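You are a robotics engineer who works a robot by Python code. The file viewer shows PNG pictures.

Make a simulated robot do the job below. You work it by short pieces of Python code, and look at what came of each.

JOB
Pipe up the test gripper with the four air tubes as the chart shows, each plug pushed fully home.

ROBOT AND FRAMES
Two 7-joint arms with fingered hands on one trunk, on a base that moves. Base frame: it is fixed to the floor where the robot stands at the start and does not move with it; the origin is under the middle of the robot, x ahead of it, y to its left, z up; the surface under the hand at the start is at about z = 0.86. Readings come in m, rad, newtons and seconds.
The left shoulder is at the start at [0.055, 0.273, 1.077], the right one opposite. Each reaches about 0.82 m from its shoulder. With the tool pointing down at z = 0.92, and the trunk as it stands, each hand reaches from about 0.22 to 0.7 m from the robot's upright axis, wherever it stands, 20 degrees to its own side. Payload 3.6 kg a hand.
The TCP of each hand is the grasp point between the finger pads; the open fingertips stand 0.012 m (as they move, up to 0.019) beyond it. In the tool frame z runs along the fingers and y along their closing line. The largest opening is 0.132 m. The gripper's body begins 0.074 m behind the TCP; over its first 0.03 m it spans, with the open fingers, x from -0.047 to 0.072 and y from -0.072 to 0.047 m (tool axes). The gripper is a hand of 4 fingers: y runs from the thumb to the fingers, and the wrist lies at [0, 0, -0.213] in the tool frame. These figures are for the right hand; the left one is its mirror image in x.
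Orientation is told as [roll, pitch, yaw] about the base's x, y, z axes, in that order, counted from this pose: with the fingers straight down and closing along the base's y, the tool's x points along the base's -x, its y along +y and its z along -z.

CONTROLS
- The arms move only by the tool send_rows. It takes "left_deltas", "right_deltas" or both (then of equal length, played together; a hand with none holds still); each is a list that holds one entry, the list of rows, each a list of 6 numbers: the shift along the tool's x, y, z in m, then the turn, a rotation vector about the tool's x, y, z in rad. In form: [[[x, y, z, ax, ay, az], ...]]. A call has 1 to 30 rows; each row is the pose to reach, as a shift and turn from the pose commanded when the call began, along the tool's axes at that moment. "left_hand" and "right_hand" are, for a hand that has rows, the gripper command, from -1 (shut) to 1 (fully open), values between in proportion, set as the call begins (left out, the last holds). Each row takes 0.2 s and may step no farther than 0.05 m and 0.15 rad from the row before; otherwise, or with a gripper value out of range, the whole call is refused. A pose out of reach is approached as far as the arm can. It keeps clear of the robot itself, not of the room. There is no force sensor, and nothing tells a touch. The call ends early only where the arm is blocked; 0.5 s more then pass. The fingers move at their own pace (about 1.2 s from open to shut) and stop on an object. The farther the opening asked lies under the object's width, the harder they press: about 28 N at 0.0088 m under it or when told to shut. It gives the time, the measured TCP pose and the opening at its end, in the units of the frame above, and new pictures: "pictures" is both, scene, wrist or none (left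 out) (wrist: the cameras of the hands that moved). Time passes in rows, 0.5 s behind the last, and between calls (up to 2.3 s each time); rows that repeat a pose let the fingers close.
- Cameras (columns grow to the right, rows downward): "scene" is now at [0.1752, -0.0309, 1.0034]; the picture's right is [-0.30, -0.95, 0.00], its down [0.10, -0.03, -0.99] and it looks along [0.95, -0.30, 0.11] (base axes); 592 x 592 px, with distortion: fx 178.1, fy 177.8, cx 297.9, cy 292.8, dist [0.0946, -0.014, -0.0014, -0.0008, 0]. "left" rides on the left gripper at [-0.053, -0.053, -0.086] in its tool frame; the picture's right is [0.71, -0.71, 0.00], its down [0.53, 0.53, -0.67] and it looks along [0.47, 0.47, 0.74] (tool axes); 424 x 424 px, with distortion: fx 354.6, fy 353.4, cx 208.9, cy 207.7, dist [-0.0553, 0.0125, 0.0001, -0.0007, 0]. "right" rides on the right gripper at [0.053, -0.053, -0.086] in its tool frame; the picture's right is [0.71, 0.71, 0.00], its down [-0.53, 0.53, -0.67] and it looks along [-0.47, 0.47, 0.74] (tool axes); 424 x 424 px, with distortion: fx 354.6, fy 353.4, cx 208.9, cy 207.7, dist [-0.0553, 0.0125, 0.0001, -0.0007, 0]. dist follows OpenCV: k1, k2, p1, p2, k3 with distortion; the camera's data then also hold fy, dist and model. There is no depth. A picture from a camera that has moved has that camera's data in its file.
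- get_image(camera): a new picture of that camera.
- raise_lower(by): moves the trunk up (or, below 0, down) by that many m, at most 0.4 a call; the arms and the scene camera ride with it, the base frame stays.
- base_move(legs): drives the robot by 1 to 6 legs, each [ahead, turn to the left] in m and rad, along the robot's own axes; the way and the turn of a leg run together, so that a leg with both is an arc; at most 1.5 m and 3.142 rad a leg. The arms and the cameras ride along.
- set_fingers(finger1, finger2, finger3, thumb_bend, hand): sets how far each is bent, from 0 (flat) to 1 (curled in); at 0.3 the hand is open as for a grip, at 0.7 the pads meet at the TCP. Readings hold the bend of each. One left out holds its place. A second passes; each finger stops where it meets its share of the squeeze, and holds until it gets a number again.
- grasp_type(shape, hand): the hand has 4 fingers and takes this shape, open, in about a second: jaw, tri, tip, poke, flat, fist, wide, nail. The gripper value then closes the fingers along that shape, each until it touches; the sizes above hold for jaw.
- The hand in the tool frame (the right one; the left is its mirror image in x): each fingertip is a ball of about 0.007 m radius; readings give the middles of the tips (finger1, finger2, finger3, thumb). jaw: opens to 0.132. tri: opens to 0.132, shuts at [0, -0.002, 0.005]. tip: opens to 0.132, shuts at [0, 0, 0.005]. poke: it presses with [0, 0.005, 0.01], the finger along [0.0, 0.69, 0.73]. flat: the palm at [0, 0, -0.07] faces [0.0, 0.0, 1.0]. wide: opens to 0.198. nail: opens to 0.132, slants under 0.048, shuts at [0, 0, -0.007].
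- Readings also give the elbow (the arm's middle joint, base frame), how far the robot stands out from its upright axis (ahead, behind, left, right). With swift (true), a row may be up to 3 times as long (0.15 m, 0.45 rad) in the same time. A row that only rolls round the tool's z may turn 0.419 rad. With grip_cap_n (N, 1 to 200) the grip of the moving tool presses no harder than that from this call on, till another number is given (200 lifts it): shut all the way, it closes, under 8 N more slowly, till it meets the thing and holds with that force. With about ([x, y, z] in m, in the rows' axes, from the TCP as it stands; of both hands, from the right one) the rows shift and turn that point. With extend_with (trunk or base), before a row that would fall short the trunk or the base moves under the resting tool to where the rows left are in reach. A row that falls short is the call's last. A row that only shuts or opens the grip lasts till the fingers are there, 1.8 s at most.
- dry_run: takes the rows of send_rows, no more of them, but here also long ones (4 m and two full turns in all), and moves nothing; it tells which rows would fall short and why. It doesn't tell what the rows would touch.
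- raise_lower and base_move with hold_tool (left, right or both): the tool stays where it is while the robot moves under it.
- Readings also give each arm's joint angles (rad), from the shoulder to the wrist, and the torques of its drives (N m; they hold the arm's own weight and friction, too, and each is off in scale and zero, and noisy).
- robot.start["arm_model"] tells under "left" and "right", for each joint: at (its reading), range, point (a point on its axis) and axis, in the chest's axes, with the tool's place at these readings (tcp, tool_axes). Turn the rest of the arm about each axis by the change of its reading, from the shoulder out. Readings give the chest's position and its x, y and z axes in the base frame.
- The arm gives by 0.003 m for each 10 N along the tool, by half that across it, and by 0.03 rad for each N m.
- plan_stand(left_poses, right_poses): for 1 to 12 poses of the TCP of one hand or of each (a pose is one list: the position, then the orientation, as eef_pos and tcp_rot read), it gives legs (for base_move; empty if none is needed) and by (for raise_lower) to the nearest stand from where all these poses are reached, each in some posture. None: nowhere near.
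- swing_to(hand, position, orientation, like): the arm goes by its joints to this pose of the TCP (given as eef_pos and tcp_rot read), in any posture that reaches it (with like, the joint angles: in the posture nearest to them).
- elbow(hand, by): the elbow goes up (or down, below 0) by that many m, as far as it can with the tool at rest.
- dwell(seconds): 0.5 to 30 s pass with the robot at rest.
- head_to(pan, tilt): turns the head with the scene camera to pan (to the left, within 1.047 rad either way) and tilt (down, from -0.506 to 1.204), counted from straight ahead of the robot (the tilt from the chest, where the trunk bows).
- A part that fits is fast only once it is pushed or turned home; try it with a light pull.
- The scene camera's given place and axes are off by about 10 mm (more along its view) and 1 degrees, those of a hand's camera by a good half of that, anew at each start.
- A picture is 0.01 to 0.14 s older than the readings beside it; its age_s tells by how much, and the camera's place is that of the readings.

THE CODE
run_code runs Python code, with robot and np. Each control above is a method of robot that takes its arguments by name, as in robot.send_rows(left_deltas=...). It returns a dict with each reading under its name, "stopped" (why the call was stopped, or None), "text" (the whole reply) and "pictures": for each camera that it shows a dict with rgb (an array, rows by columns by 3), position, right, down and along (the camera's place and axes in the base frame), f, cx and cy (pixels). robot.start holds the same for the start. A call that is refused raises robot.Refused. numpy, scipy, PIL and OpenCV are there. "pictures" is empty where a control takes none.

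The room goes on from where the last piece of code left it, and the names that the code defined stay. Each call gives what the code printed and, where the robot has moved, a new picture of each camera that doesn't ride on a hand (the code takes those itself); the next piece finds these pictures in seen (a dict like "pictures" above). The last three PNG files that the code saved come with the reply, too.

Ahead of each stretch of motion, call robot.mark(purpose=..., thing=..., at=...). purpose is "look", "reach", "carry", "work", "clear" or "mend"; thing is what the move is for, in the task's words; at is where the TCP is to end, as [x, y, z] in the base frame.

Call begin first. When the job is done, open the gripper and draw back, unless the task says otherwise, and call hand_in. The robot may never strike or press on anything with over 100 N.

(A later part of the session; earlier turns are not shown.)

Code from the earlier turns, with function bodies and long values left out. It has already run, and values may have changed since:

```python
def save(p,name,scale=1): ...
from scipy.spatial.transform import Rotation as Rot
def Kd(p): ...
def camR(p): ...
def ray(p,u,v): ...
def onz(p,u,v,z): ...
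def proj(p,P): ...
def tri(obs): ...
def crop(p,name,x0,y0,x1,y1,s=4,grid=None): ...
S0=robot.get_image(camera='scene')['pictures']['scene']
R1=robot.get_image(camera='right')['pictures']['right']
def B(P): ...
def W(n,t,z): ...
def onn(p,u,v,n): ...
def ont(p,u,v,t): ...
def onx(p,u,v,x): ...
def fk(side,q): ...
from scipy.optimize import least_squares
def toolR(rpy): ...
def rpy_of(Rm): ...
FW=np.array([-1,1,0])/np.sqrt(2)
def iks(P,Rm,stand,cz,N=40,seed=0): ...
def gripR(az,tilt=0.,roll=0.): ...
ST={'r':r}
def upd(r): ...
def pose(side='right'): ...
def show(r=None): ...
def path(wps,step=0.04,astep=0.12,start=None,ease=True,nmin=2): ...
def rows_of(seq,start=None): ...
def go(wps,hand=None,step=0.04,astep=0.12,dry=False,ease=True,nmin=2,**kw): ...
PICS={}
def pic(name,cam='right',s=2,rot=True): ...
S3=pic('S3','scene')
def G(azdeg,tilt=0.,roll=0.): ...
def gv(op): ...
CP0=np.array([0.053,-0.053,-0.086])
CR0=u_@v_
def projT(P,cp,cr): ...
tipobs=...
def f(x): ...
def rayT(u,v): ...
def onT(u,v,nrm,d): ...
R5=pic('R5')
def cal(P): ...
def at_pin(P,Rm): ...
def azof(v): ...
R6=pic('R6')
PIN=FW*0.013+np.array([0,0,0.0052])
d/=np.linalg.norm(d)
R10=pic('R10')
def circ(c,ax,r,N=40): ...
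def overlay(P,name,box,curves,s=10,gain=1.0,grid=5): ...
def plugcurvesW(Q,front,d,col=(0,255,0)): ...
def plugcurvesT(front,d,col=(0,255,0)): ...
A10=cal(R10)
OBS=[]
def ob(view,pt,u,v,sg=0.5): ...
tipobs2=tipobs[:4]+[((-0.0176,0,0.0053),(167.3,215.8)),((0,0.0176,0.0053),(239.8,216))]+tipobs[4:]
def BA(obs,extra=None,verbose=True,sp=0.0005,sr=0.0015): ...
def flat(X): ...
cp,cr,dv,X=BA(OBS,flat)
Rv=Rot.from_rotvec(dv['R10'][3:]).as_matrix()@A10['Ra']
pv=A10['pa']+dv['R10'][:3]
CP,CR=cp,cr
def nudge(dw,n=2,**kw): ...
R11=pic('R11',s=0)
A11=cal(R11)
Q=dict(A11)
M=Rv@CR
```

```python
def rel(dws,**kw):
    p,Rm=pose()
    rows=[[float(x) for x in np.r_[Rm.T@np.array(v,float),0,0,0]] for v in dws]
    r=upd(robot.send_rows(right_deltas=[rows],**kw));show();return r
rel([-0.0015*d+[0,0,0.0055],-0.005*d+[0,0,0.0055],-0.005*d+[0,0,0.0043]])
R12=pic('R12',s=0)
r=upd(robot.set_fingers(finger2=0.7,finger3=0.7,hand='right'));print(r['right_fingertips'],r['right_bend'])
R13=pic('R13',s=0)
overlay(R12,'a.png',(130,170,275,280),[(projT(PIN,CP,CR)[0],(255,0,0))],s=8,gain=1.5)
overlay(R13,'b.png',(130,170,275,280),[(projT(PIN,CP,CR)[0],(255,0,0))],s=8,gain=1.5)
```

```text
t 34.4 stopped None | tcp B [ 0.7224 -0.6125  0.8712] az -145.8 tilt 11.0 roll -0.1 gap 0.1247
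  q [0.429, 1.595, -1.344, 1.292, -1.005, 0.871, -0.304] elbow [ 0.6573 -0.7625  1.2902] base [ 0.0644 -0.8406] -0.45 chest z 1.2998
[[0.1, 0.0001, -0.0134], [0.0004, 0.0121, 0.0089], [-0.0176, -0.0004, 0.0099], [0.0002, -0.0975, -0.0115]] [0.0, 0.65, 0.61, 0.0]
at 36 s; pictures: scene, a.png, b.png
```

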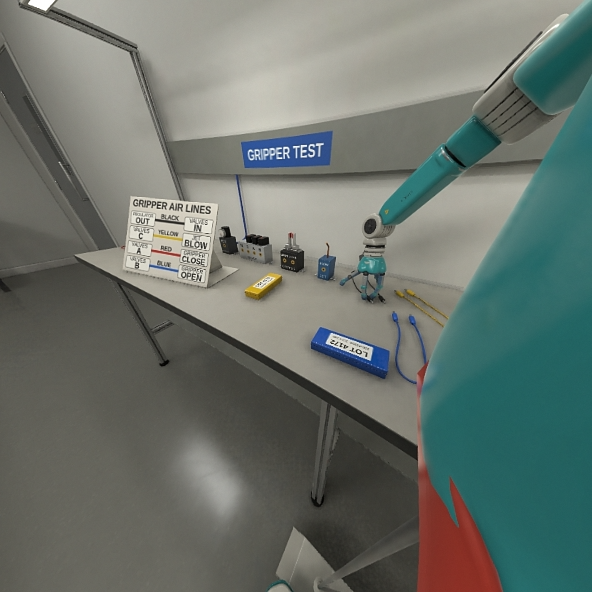

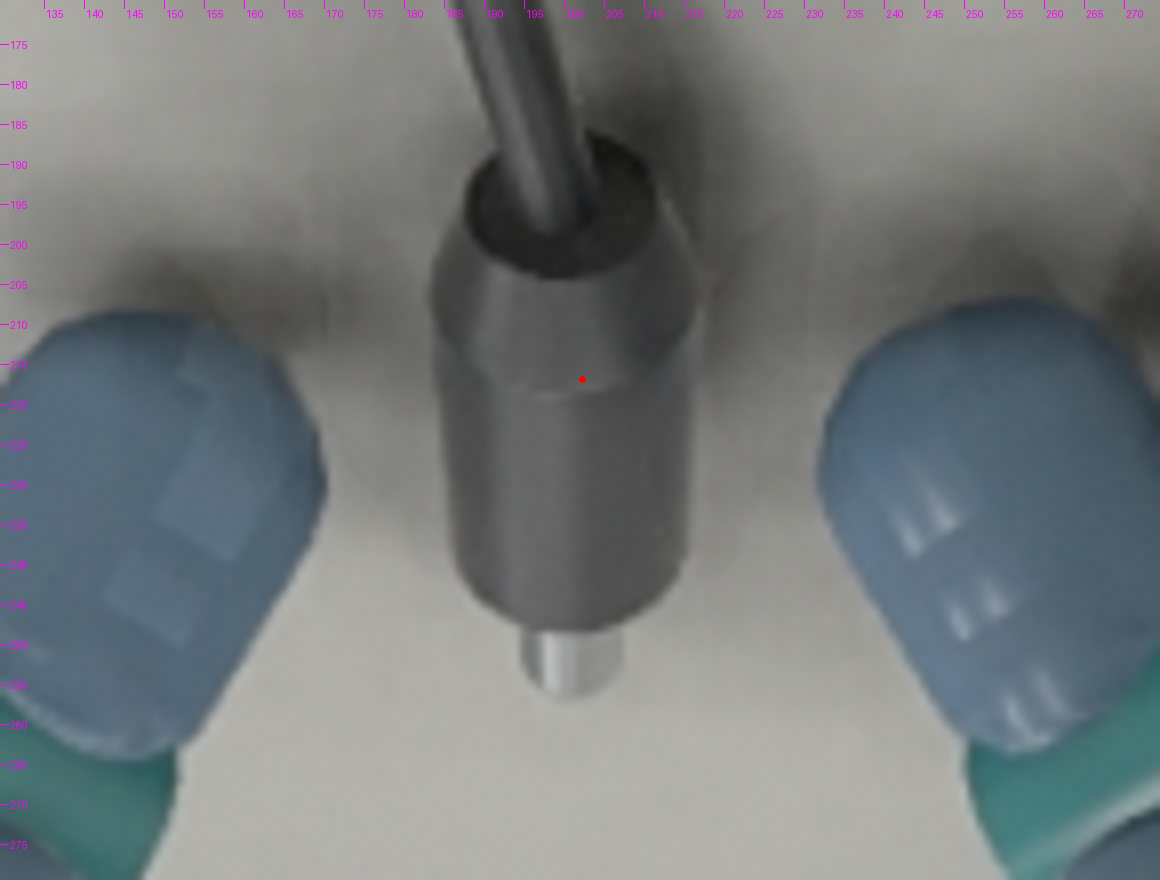

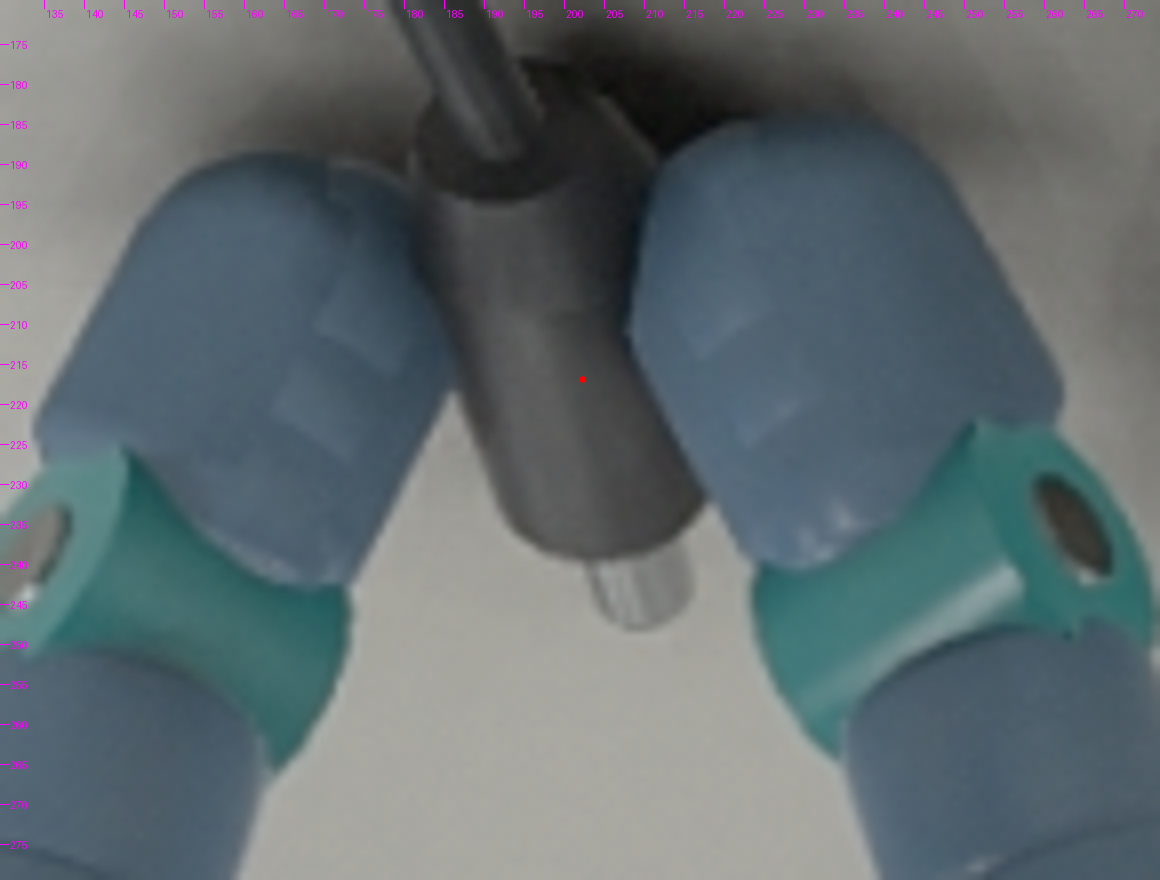

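```python
r=upd(robot.dwell(seconds=0.6));show();print(r['right_fingertips'],r['right_bend'],r['right_joint torques'])
R14=pic('R14',s=0);S14=pic('S14','scene',0)
overlay(R14,'b.png',(130,160,275,280),[(projT(PIN,CP,CR)[0],(255,0,0))]+[(projT(np.array(t),CP,CR)[0],(255,255,0)) for t in r['right_fingertips'][1:3]],s=8,gain=1.5)
crop(S14,'c.png',335,250,405,320,12,10)
print(B(cal(R12)['pa']),B(cal(R13)['pa']),B(cal(R14)['pa']))
```

```text
t 36.6 stopped None | tcp B [ 0.7223 -0.6117  0.8755] az -145.8 tilt 11.2 roll -0.5 gap 0.1247
  q [0.429, 1.602, -1.34, 1.292, -0.997, 0.878, -0.312] elbow [ 0.6553 -0.7649  1.2947] base [ 0.0644 -0.8406] -0.45 chest z 1.299
[[0.1, 0.0001, -0.0134], [0.0006, 0.0111, 0.0086], [-0.0183, -0.0006, 0.0115], [0.0002, -0.0975, -0.0115]] [0.0, 0.65, 0.61, 0.0] [3.31, 11.12, 1.75, -1.27, -0.31, -0.42, -0.03]
[ 0.7227 -0.6122  0.8712] [ 0.7218 -0.6115  0.875 ] [ 0.7221 -0.6115  0.8754]
at 37 s; pictures: scene, b.png, c.png
```

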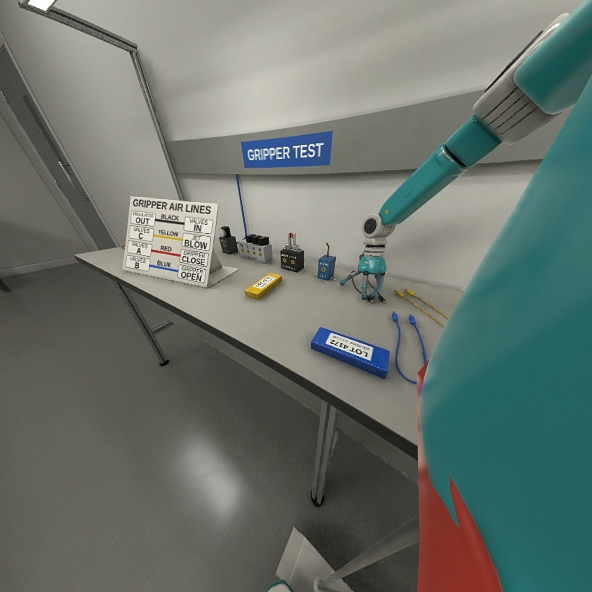

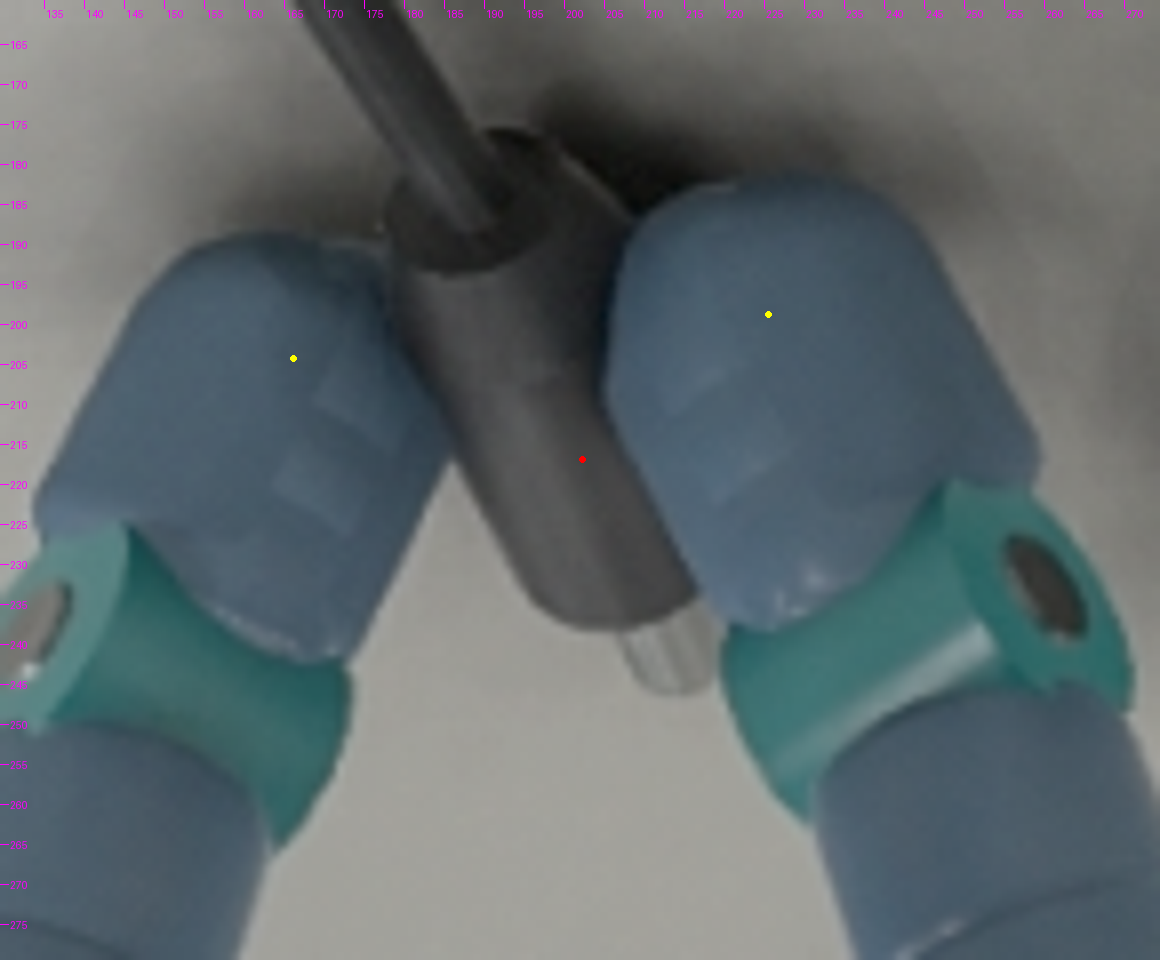

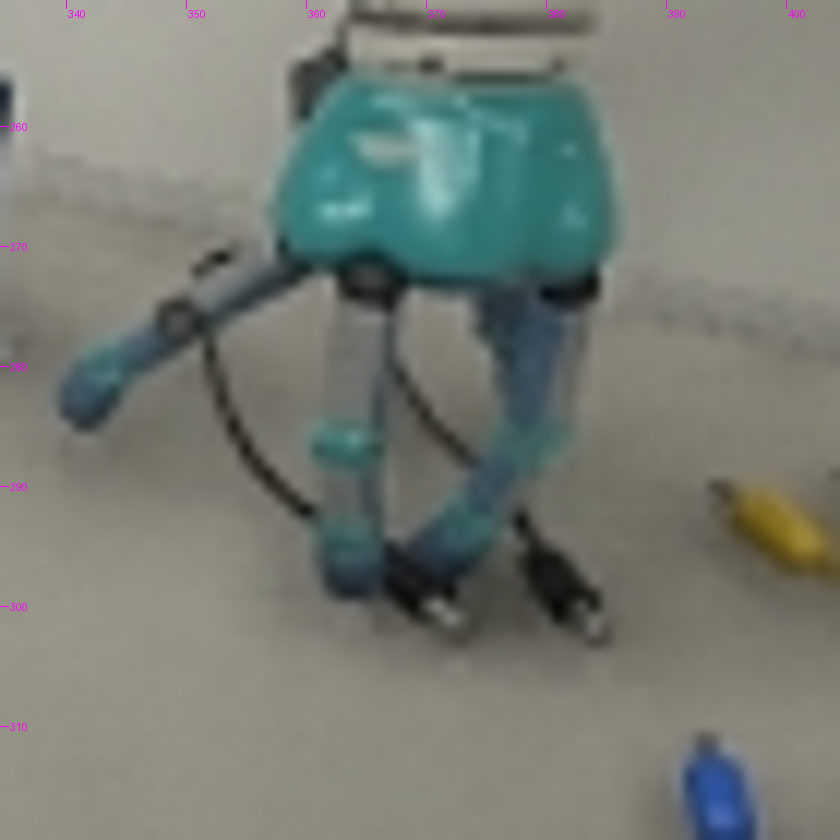

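```python
robot.mark(purpose='carry',thing='first plug of the black air tube',at=W(0.72,0.158,0.902).tolist())
rel([[0,0,0.004],[0,0,0.008],[0,0,0.012]])
print(ST['r']['right_fingertips'])
R15=pic('R15',s=0)
r=upd(robot.set_fingers(finger2=0.66,finger3=0.66,hand='right'));print(r['right_fingertips'],r['right_bend']);show()
R16=pic('R16',s=0)
def tipdots(P): return [(projT(np.array(t),CP,CR)[0],(255,255,0)) for t in P['tips'][1:3]]
overlay(R15,'a.png',(130,160,275,280),tipdots(R15),s=7,gain=1.5)
overlay(R16,'b.png',(130,160,275,280),tipdots(R16),s=7,gain=1.5)
```

```text
t 37.6 stopped None | tcp B [ 0.7227 -0.612   0.8813] az -146.0 tilt 11.0 roll -0.2 gap 0.1247
  q [0.436, 1.623, -1.34, 1.319, -1.007, 0.881, -0.297] elbow [ 0.6567 -0.7639  1.299 ] base [ 0.0644 -0.8406] -0.45 chest z 1.2979
[[0.1, 0.0001, -0.0134], [0.0001, 0.0114, 0.0091], [-0.0167, 0.0004, 0.0111], [0.0002, -0.0975, -0.0115]]
[[0.1, 0.0001, -0.0134], [0.0002, 0.0138, 0.0055], [-0.0254, -0.0002, 0.0113], [0.0002, -0.0975, -0.0115]] [0.0, 0.65, 0.56, 0.0]
t 38.7 stopped None | tcp B [ 0.7214 -0.6129  0.8814] az -146.0 tilt 11.0 roll -0.2 gap 0.1247
  q [0.436, 1.625, -1.34, 1.323, -1.007, 0.88, -0.293] elbow [ 0.6563 -0.7618  1.3012] base [ 0.0644 -0.8406] -0.45 chest z 1.2979
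at 39 s; pictures: scene, a.png, b.png
```

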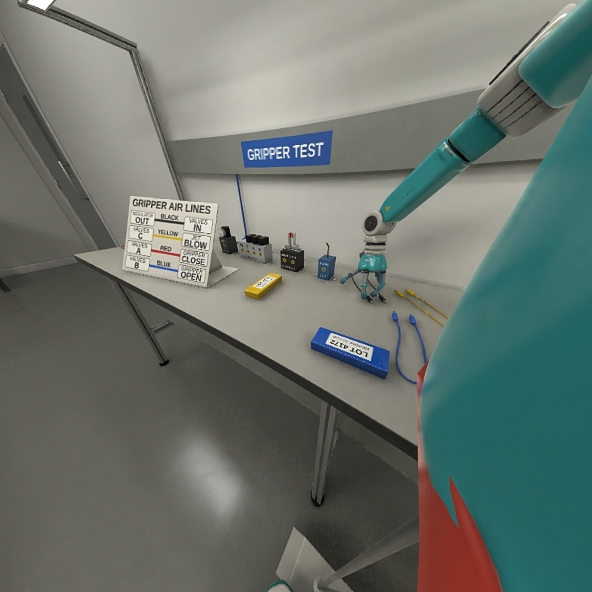

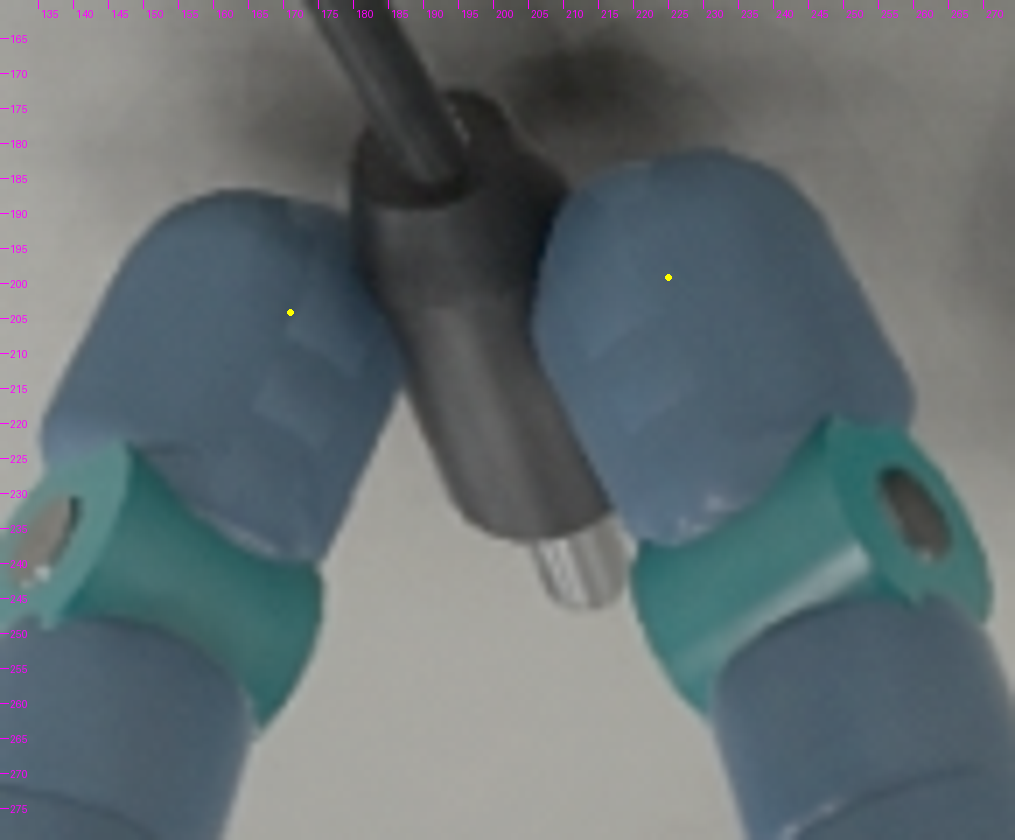

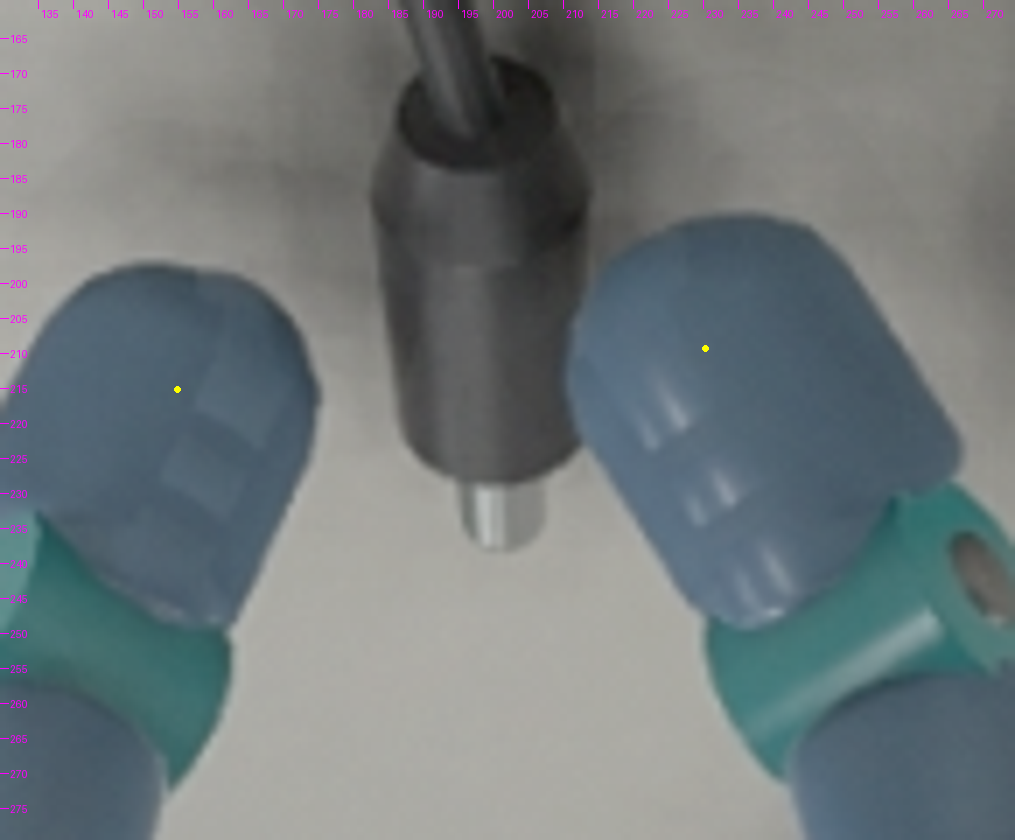

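```python
def flat2(X):
    z=np.array([x[2] for k,x in X.items() if k[0] in 'kb']);return np.r_[(z-z.mean())/0.0004,(z.mean()-0.8663)/0.0005]
for nm,c in [('k1rear',(199.5,195.0)),('k1cyl',(199.9,205.0)),('k1front',(200.6,236)),('k1tip',(201,250.7))]: ob('R12',nm,*c)
cp,cr,dv,X=BA(OBS,flat2)
P=np.array([o[0] for o in tipobs2]);U=np.array([o[1] for o in tipobs2]);print(projT(P,cp,cr)[0]-U)
```

```text
cam [ 0.0022  0.0004 -0.0034 -0.0063  0.0036 -0.0007] sd [0.0008 0.0008 0.0009 0.0035 0.0041 0.0067] chi2 41.8 dof 61
R10 dp(B) [-0.0002 -0.0002  0.0011] dr [-0.0005  0.0003  0.0007]
R12 dp(B) [-0.0003 -0.0004  0.0008] dr [-0.0001  0.0003  0.0001]
R4 dp(B) [-0.0002  0.0004 -0.    ] dr [ 0.0005  0.0002 -0.0001]
R5 dp(B) [ 0.0002 -0.     -0.0005] dr [ 0.0002 -0.0004 -0.0012]
R6 dp(B) [ 0.0005  0.0002 -0.0003] dr [-0.0001 -0.0001  0.0006]
b1front [ 0.6558 -0.7042  0.8652]
b1tip [ 0.6686 -0.7006  0.8654]
b2front [ 0.6664 -0.7442  0.8652]
b2tip [ 0.679  -0.7405  0.8653]
k1cyl [ 0.7114 -0.619   0.8653]
k1front [ 0.6936 -0.6309  0.8654]
k1rear [ 0.7163 -0.6156  0.8653]
k1tip [ 0.6826 -0.6383  0.865 ]
k2rear [ 0.7382 -0.6482  0.8653]
[[ 2.5409  2.3354]
 [-1.3942  0.7565]
 [ 2.4096 -2.5378]
 [-1.3943 -2.6096]
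 [ 0.9392 -1.2959]
 [-3.5216 -1.85  ]
 [-0.2656 -0.7619]
 [ 1.7677 -1.6548]]
at 39 s; pictures: none, as the robot has not moved
```

```python
CP,CR=cp,cr
ZP=0.8658
def plug_on_table(P,rear,tip):
    Q=cal(P);a=onz(Q,*rear,ZP);b=onz(Q,*tip,ZP);d=(b-a)/np.linalg.norm(b-a)
    L=np.linalg.norm(b-a);fr=(a+b)/2+d*(0.0272-0.0202)
    print('front',B(fr),'az',round(azof(d),1),'len',round(L,4));return fr,d
front,d=plug_on_table(R16,(197.6,175.6),(201.2,233))
PIN=FW*0.0127+np.array([0,0,0.008])
robot.mark(purpose='mend',thing='first plug of the black air tube',at=(front-0.0165*d).tolist())
r=upd(robot.set_fingers(finger2=0.585,finger3=0.585,hand='right'));print(r['right_fingertips'],r['right_bend'])
tg=at_pin(front-0.0165*d+[0,0,0.0012],G(azof(d),12));print(B(tg[0]))
go([tg],step=0.01)
print(ST['r']['right_fingertips'])
R17=pic('R17',s=0)
overlay(R17,'a.png',(130,160,275,280),tipdots(R17)+[(projT(PIN,CP,CR)[0],(255,0,0))]+plugcurvesW(cal(R17),front,d),s=7,gain=1.5)
```

```text
front [ 0.6933 -0.6304  0.8658] az -144.9 len 0.0396
[[0.1, 0.0001, -0.0134], [-0.0004, 0.0259, 0.0048], [-0.0281, 0.0002, 0.007], [0.0002, -0.0975, -0.0115]] [0.0, 0.58, 0.57, 0.0]
[ 0.7183 -0.6129  0.8722]
t 40.8 stopped None | tcp B [ 0.7188 -0.6122  0.8734] az -144.6 tilt 12.2 roll 0.2 gap 0.1247
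  q [0.487, 1.593, -1.405, 1.286, -0.988, 0.892, -0.33] elbow [ 0.6534 -0.7571  1.2944] base [ 0.0644 -0.8406] -0.45 chest z 1.2974
[[0.1, 0.0001, -0.0134], [-0.0004, 0.0259, 0.0048], [-0.0258, -0.0001, 0.0046], [0.0002, -0.0975, -0.0115]]
at 41 s; pictures: scene, a.png
```

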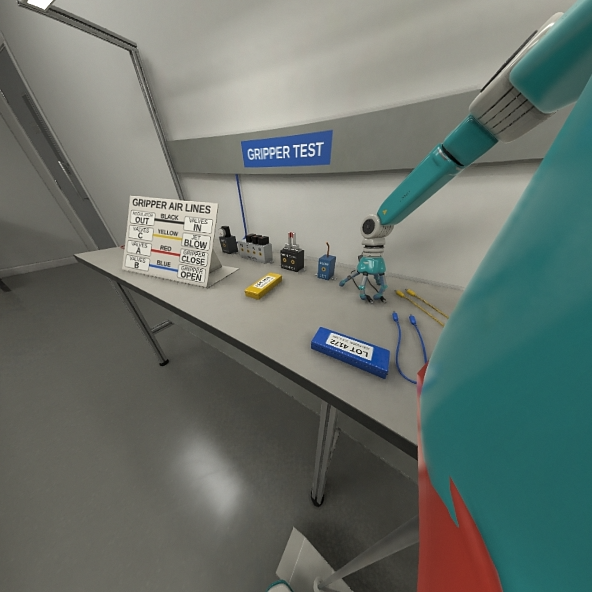

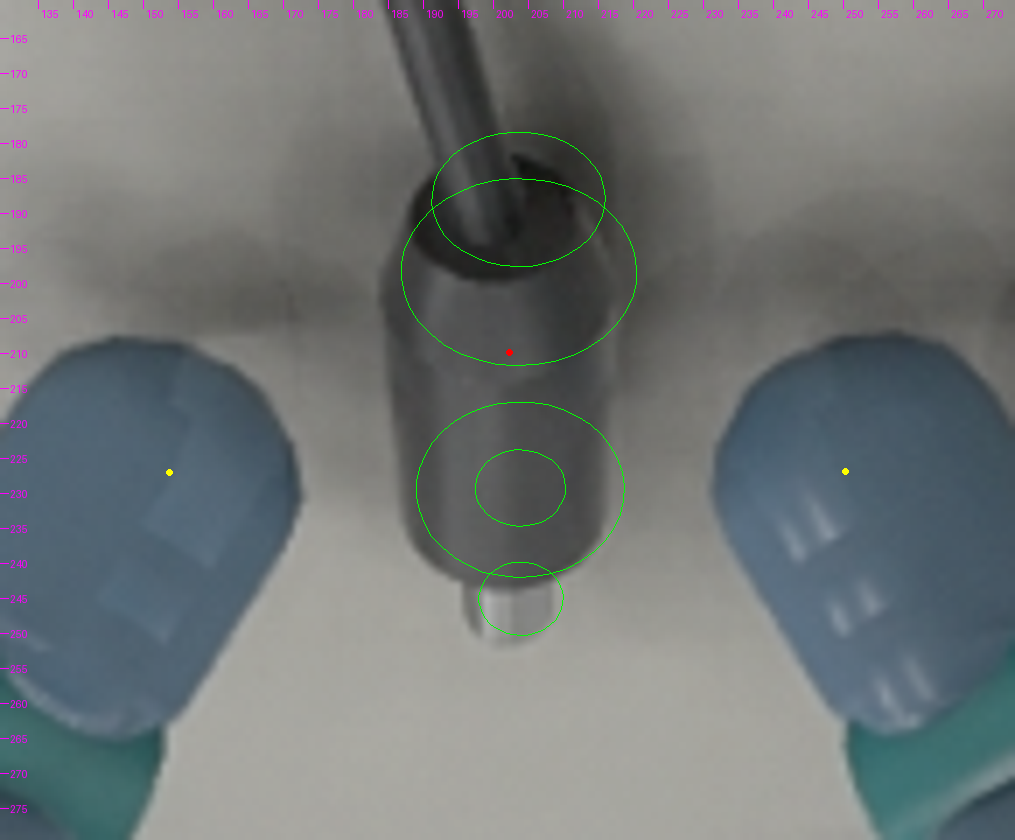

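```python
r=upd(robot.set_fingers(finger2=0.66,finger3=0.66,hand='right'));print(r['right_fingertips'],r['right_bend']);show()
R18=pic('R18',s=0)
overlay(R18,'a.png',(130,160,275,280),tipdots(R18),s=7,gain=1.5)
```

```text
[[0.1, 0.0001, -0.0134], [0.0001, 0.014, 0.0058], [-0.0143, 0.0002, 0.0056], [0.0002, -0.0975, -0.0115]] [0.0, 0.65, 0.65, 0.0]
t 42.0 stopped None | tcp B [ 0.7187 -0.6123  0.8738] az -144.6 tilt 12.2 roll 0.2 gap 0.1247
  q [0.487, 1.595, -1.405, 1.286, -0.988, 0.892, -0.33] elbow [ 0.6534 -0.7571  1.2944] base [ 0.0644 -0.8406] -0.45 chest z 1.2974
at 42 s; pictures: scene, a.png
```

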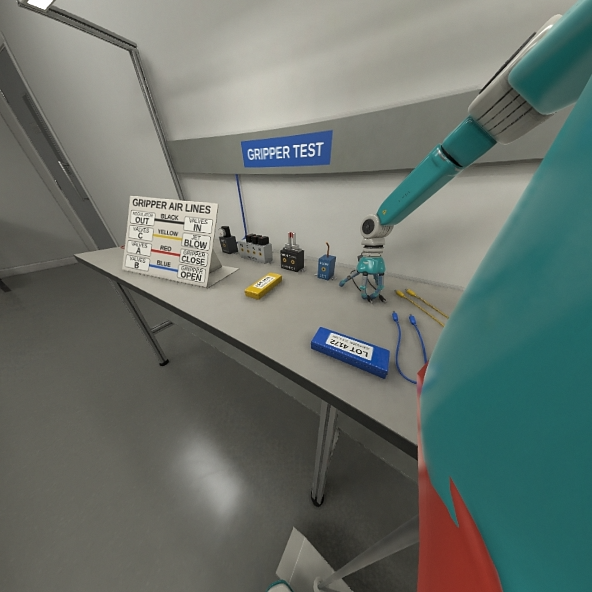

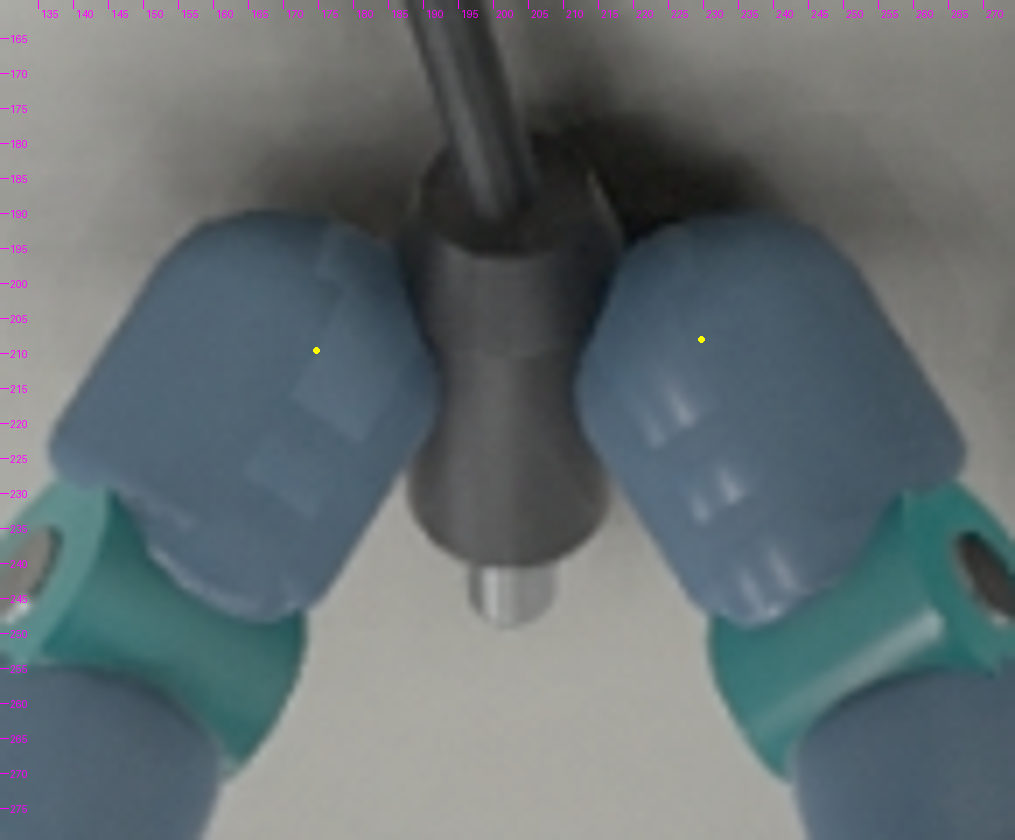

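```python
rel([[0,0,-0.001],[0,0,-0.0022]])
print(ST['r']['right_fingertips'])
R19=pic('R19',s=0)
r=upd(robot.set_fingers(finger2=0.685,finger3=0.685,hand='right'));print(r['right_fingertips'],r['right_bend']);show()
R20=pic('R20',s=0)
overlay(R19,'a.png',(130,160,275,280),tipdots(R19),s=7,gain=1.5)
overlay(R20,'b.png',(130,160,275,280),tipdots(R20),s=7,gain=1.5)
print(B(cal(R18)['pa']),B(cal(R19)['pa']),B(cal(R20)['pa']))
```

```text
t 42.7 stopped None | tcp B [ 0.7187 -0.6126  0.8731] az -144.6 tilt 12.0 roll 0.2 gap 0.1247
  q [0.483, 1.592, -1.405, 1.285, -0.986, 0.89, -0.332] elbow [ 0.6534 -0.7571  1.2944] base [ 0.0644 -0.8406] -0.45 chest z 1.2975
[[0.1, 0.0001, -0.0134], [0.0004, 0.0144, 0.005], [-0.0143, 0.0002, 0.0056], [0.0002, -0.0975, -0.0115]]
[[0.1, 0.0001, -0.0134], [0.0002, 0.0139, 0.0096], [-0.0138, 0.0001, 0.0081], [0.0002, -0.0975, -0.0115]] [0.0, 0.64, 0.64, 0.0]
t 43.5 stopped None | tcp B [ 0.7208 -0.6097  0.8755] az -144.6 tilt 12.0 roll 0.2 gap 0.1247
  q [0.485, 1.597, -1.403, 1.285, -0.984, 0.895, -0.332] elbow [ 0.6554 -0.7542  1.2967] base [ 0.0644 -0.8406] -0.45 chest z 1.2977
[ 0.719  -0.6116  0.8742] [ 0.719  -0.6119  0.8734] [ 0.7206 -0.6103  0.875 ]
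at 44 s; pictures: scene, a.png, b.png
```

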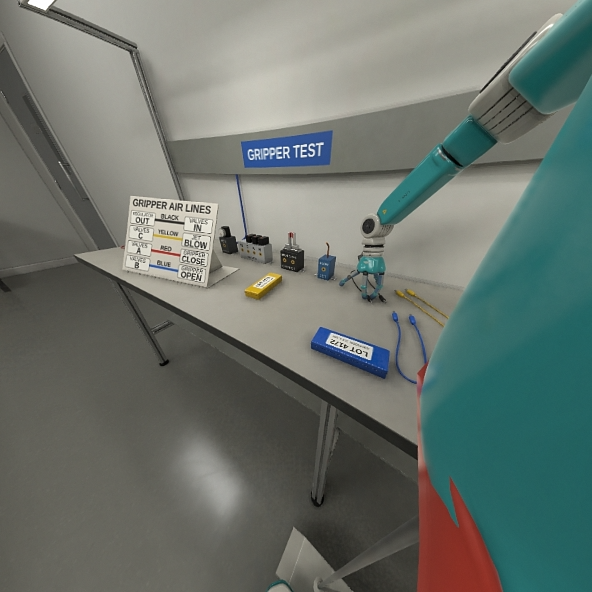

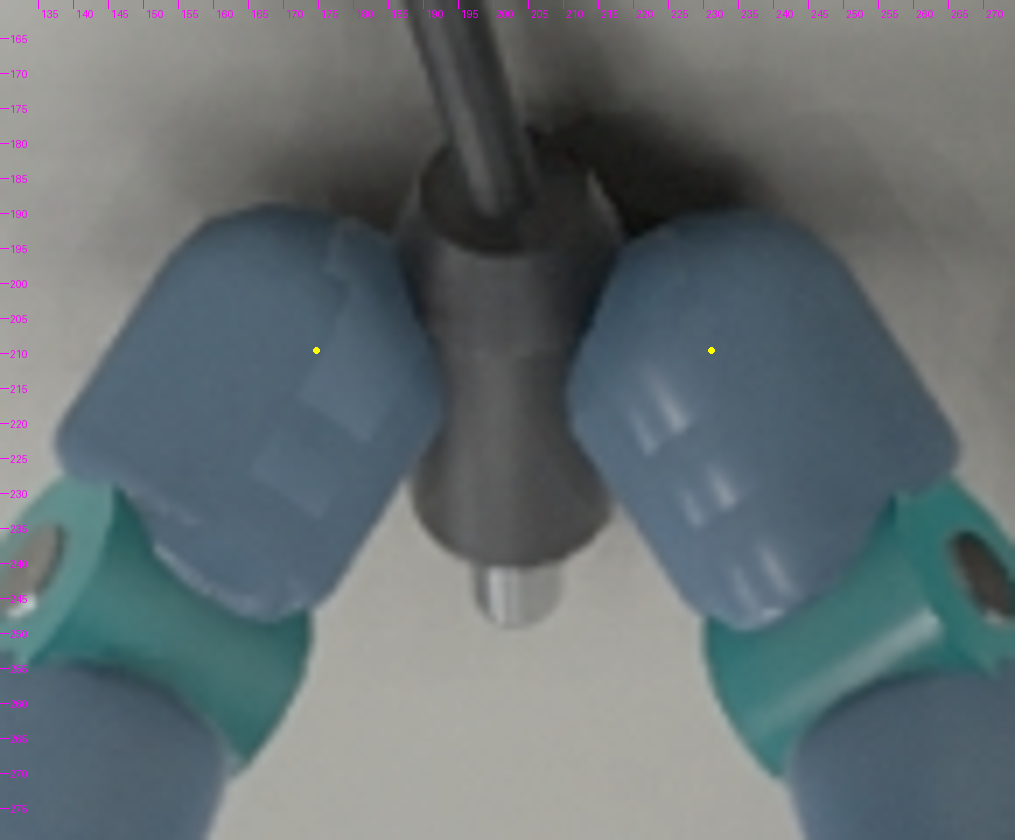

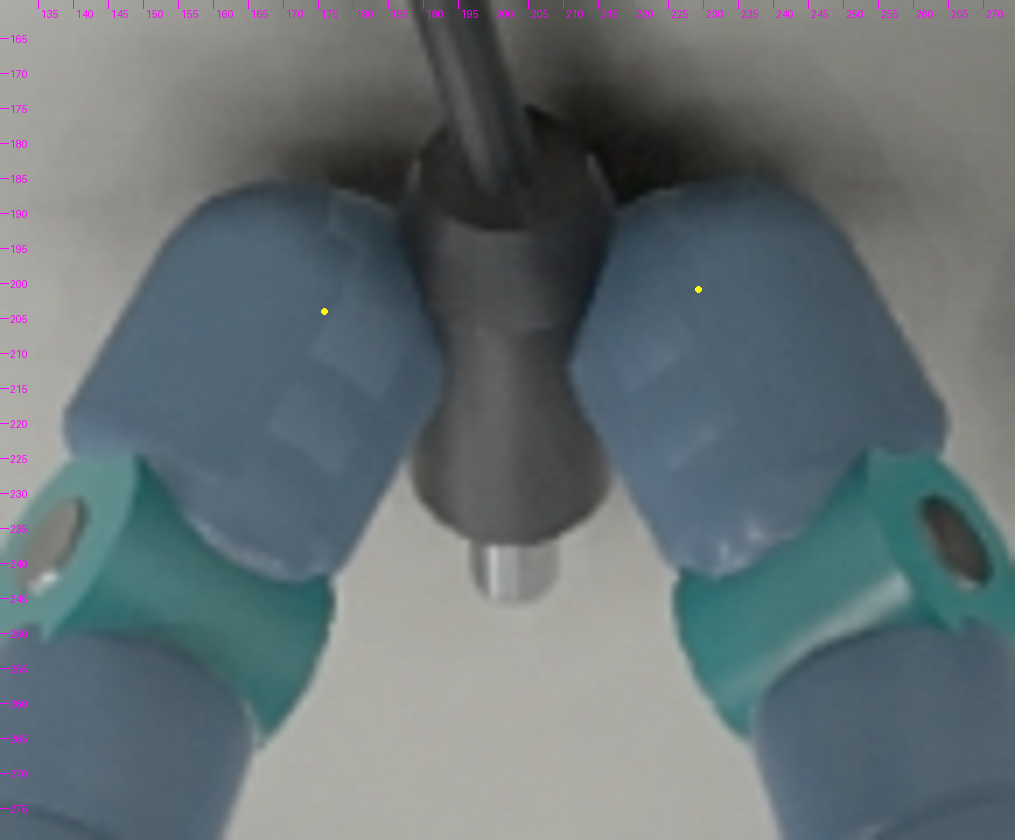

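```python
robot.mark(purpose='carry',thing='first plug of the black air tube',at=W(0.72,0.158,0.902).tolist())
rel([[0,0,0.005],[0,0,0.012],[0,0,0.024],[0,0,0.038]])
print(ST['r']['right_fingertips'])
R21=pic('R21',s=2);S21=pic('S21','scene',0)
overlay(R21,'a.png',(130,160,275,280),tipdots(R21),s=7,gain=1.5)
crop(S21,'c.png',335,240,405,310,12,10)
```

```text
t 44.9 stopped None | tcp B [ 0.7193 -0.6117  0.9091] az -144.5 tilt 12.0 roll 0.2 gap 0.1247
  q [0.51, 1.689, -1.388, 1.379, -0.995, 0.927, -0.298] elbow [ 0.6575 -0.7681  1.3196] base [ 0.0644 -0.8406] -0.45 chest z 1.299
[[0.1, 0.0001, -0.0134], [-0.0002, 0.0153, 0.0086], [-0.0136, -0.0001, 0.0073], [0.0002, -0.0975, -0.0115]]
at 45 s; pictures: scene, R21.png, a.png, c.png
```

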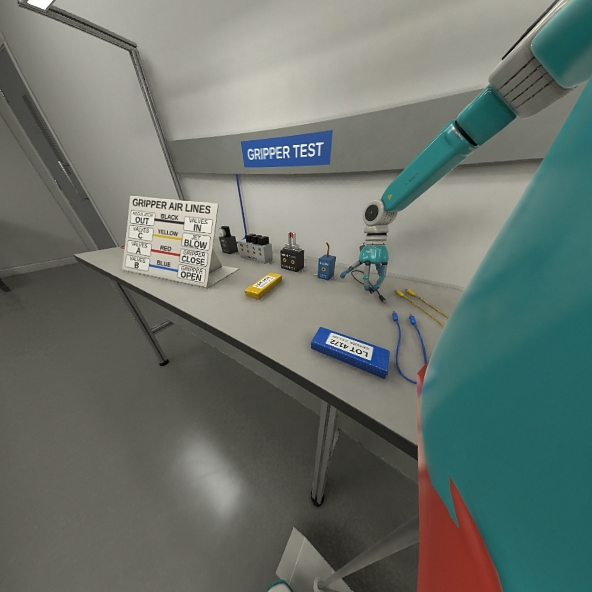

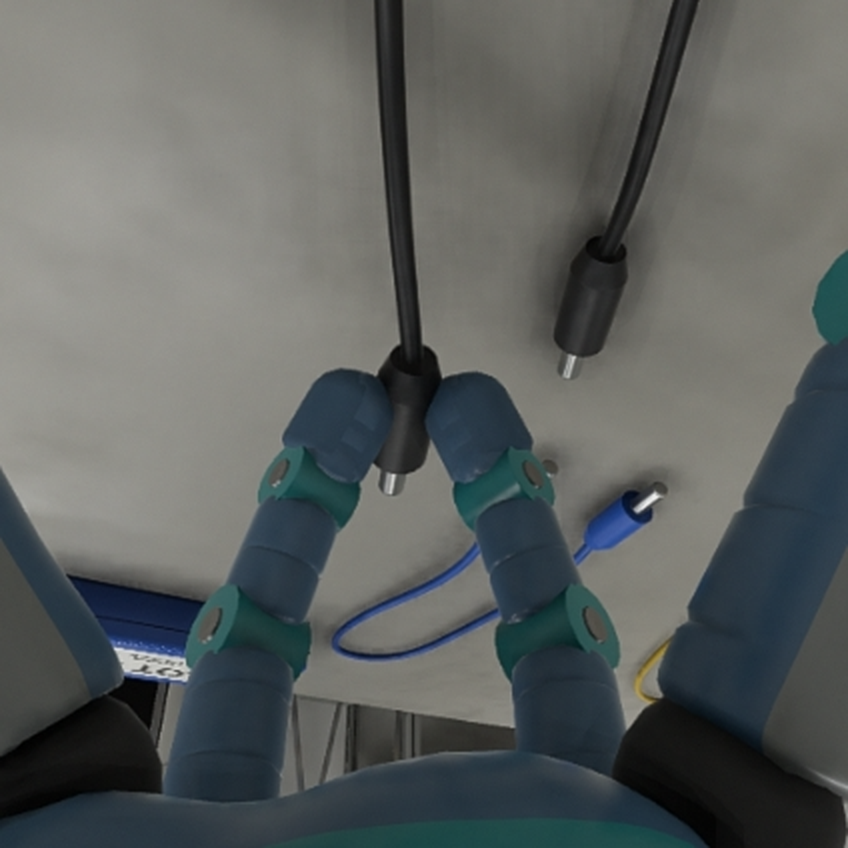

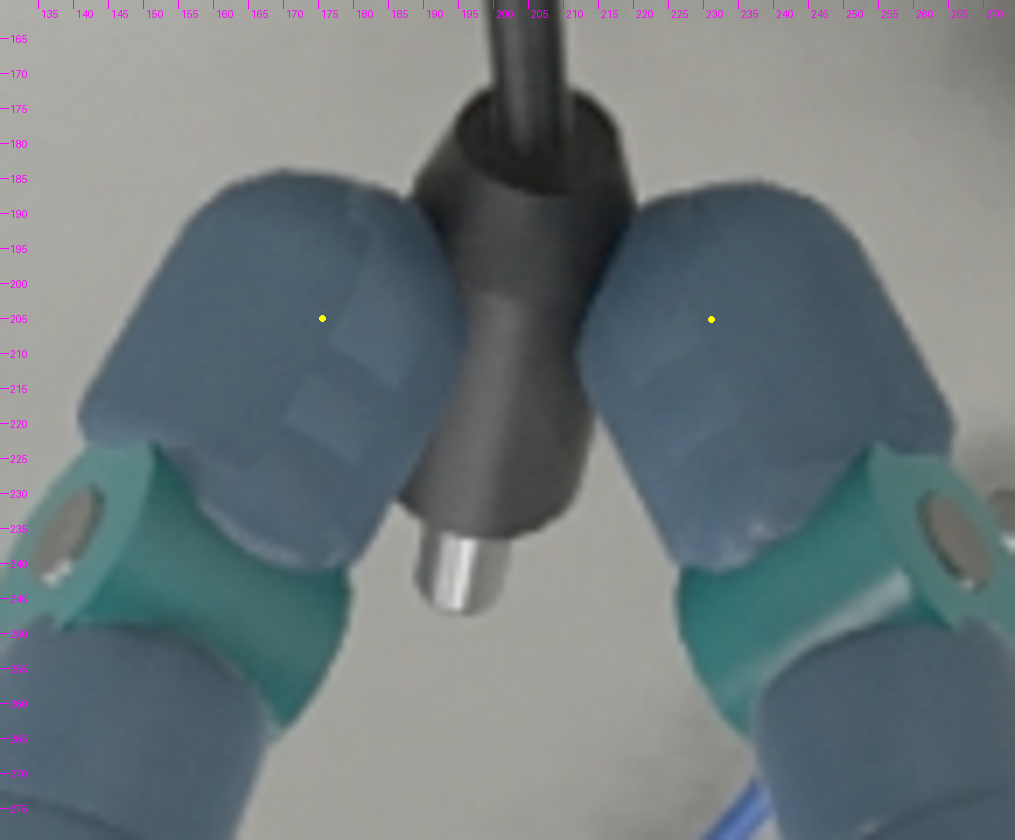

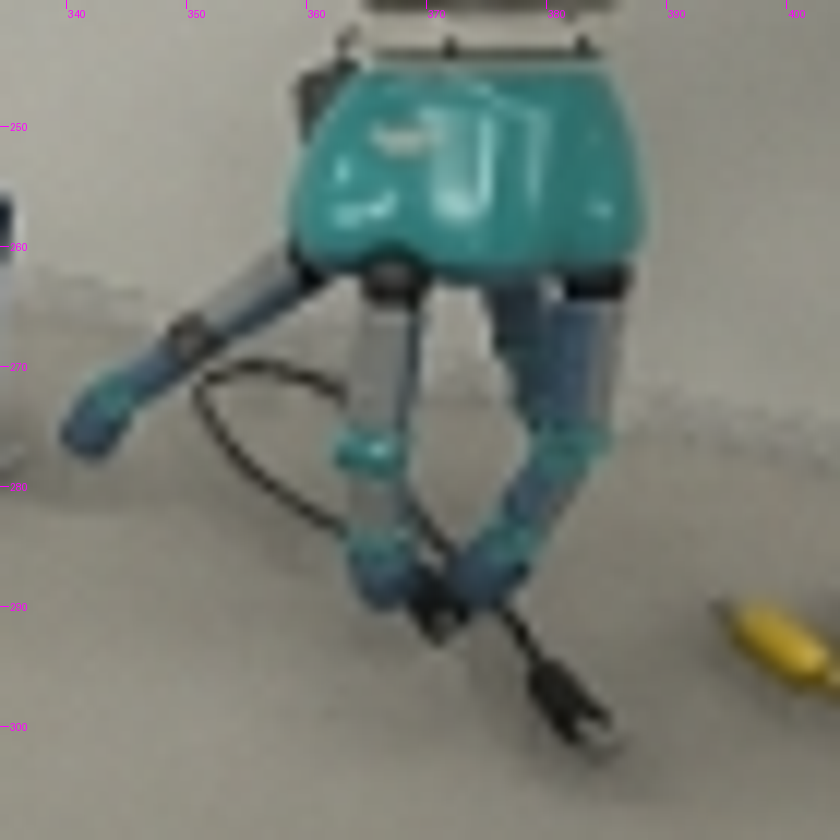

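```python
crop(S3,'a.png',115,185,255,300,8,5)
crop(R1,'b.png',15,90,255,300,5,10)
crop(S0,'c.png',300,250,440,380,8,5)
```

```text
at 45 s; pictures: a.png, b.png, c.png
```

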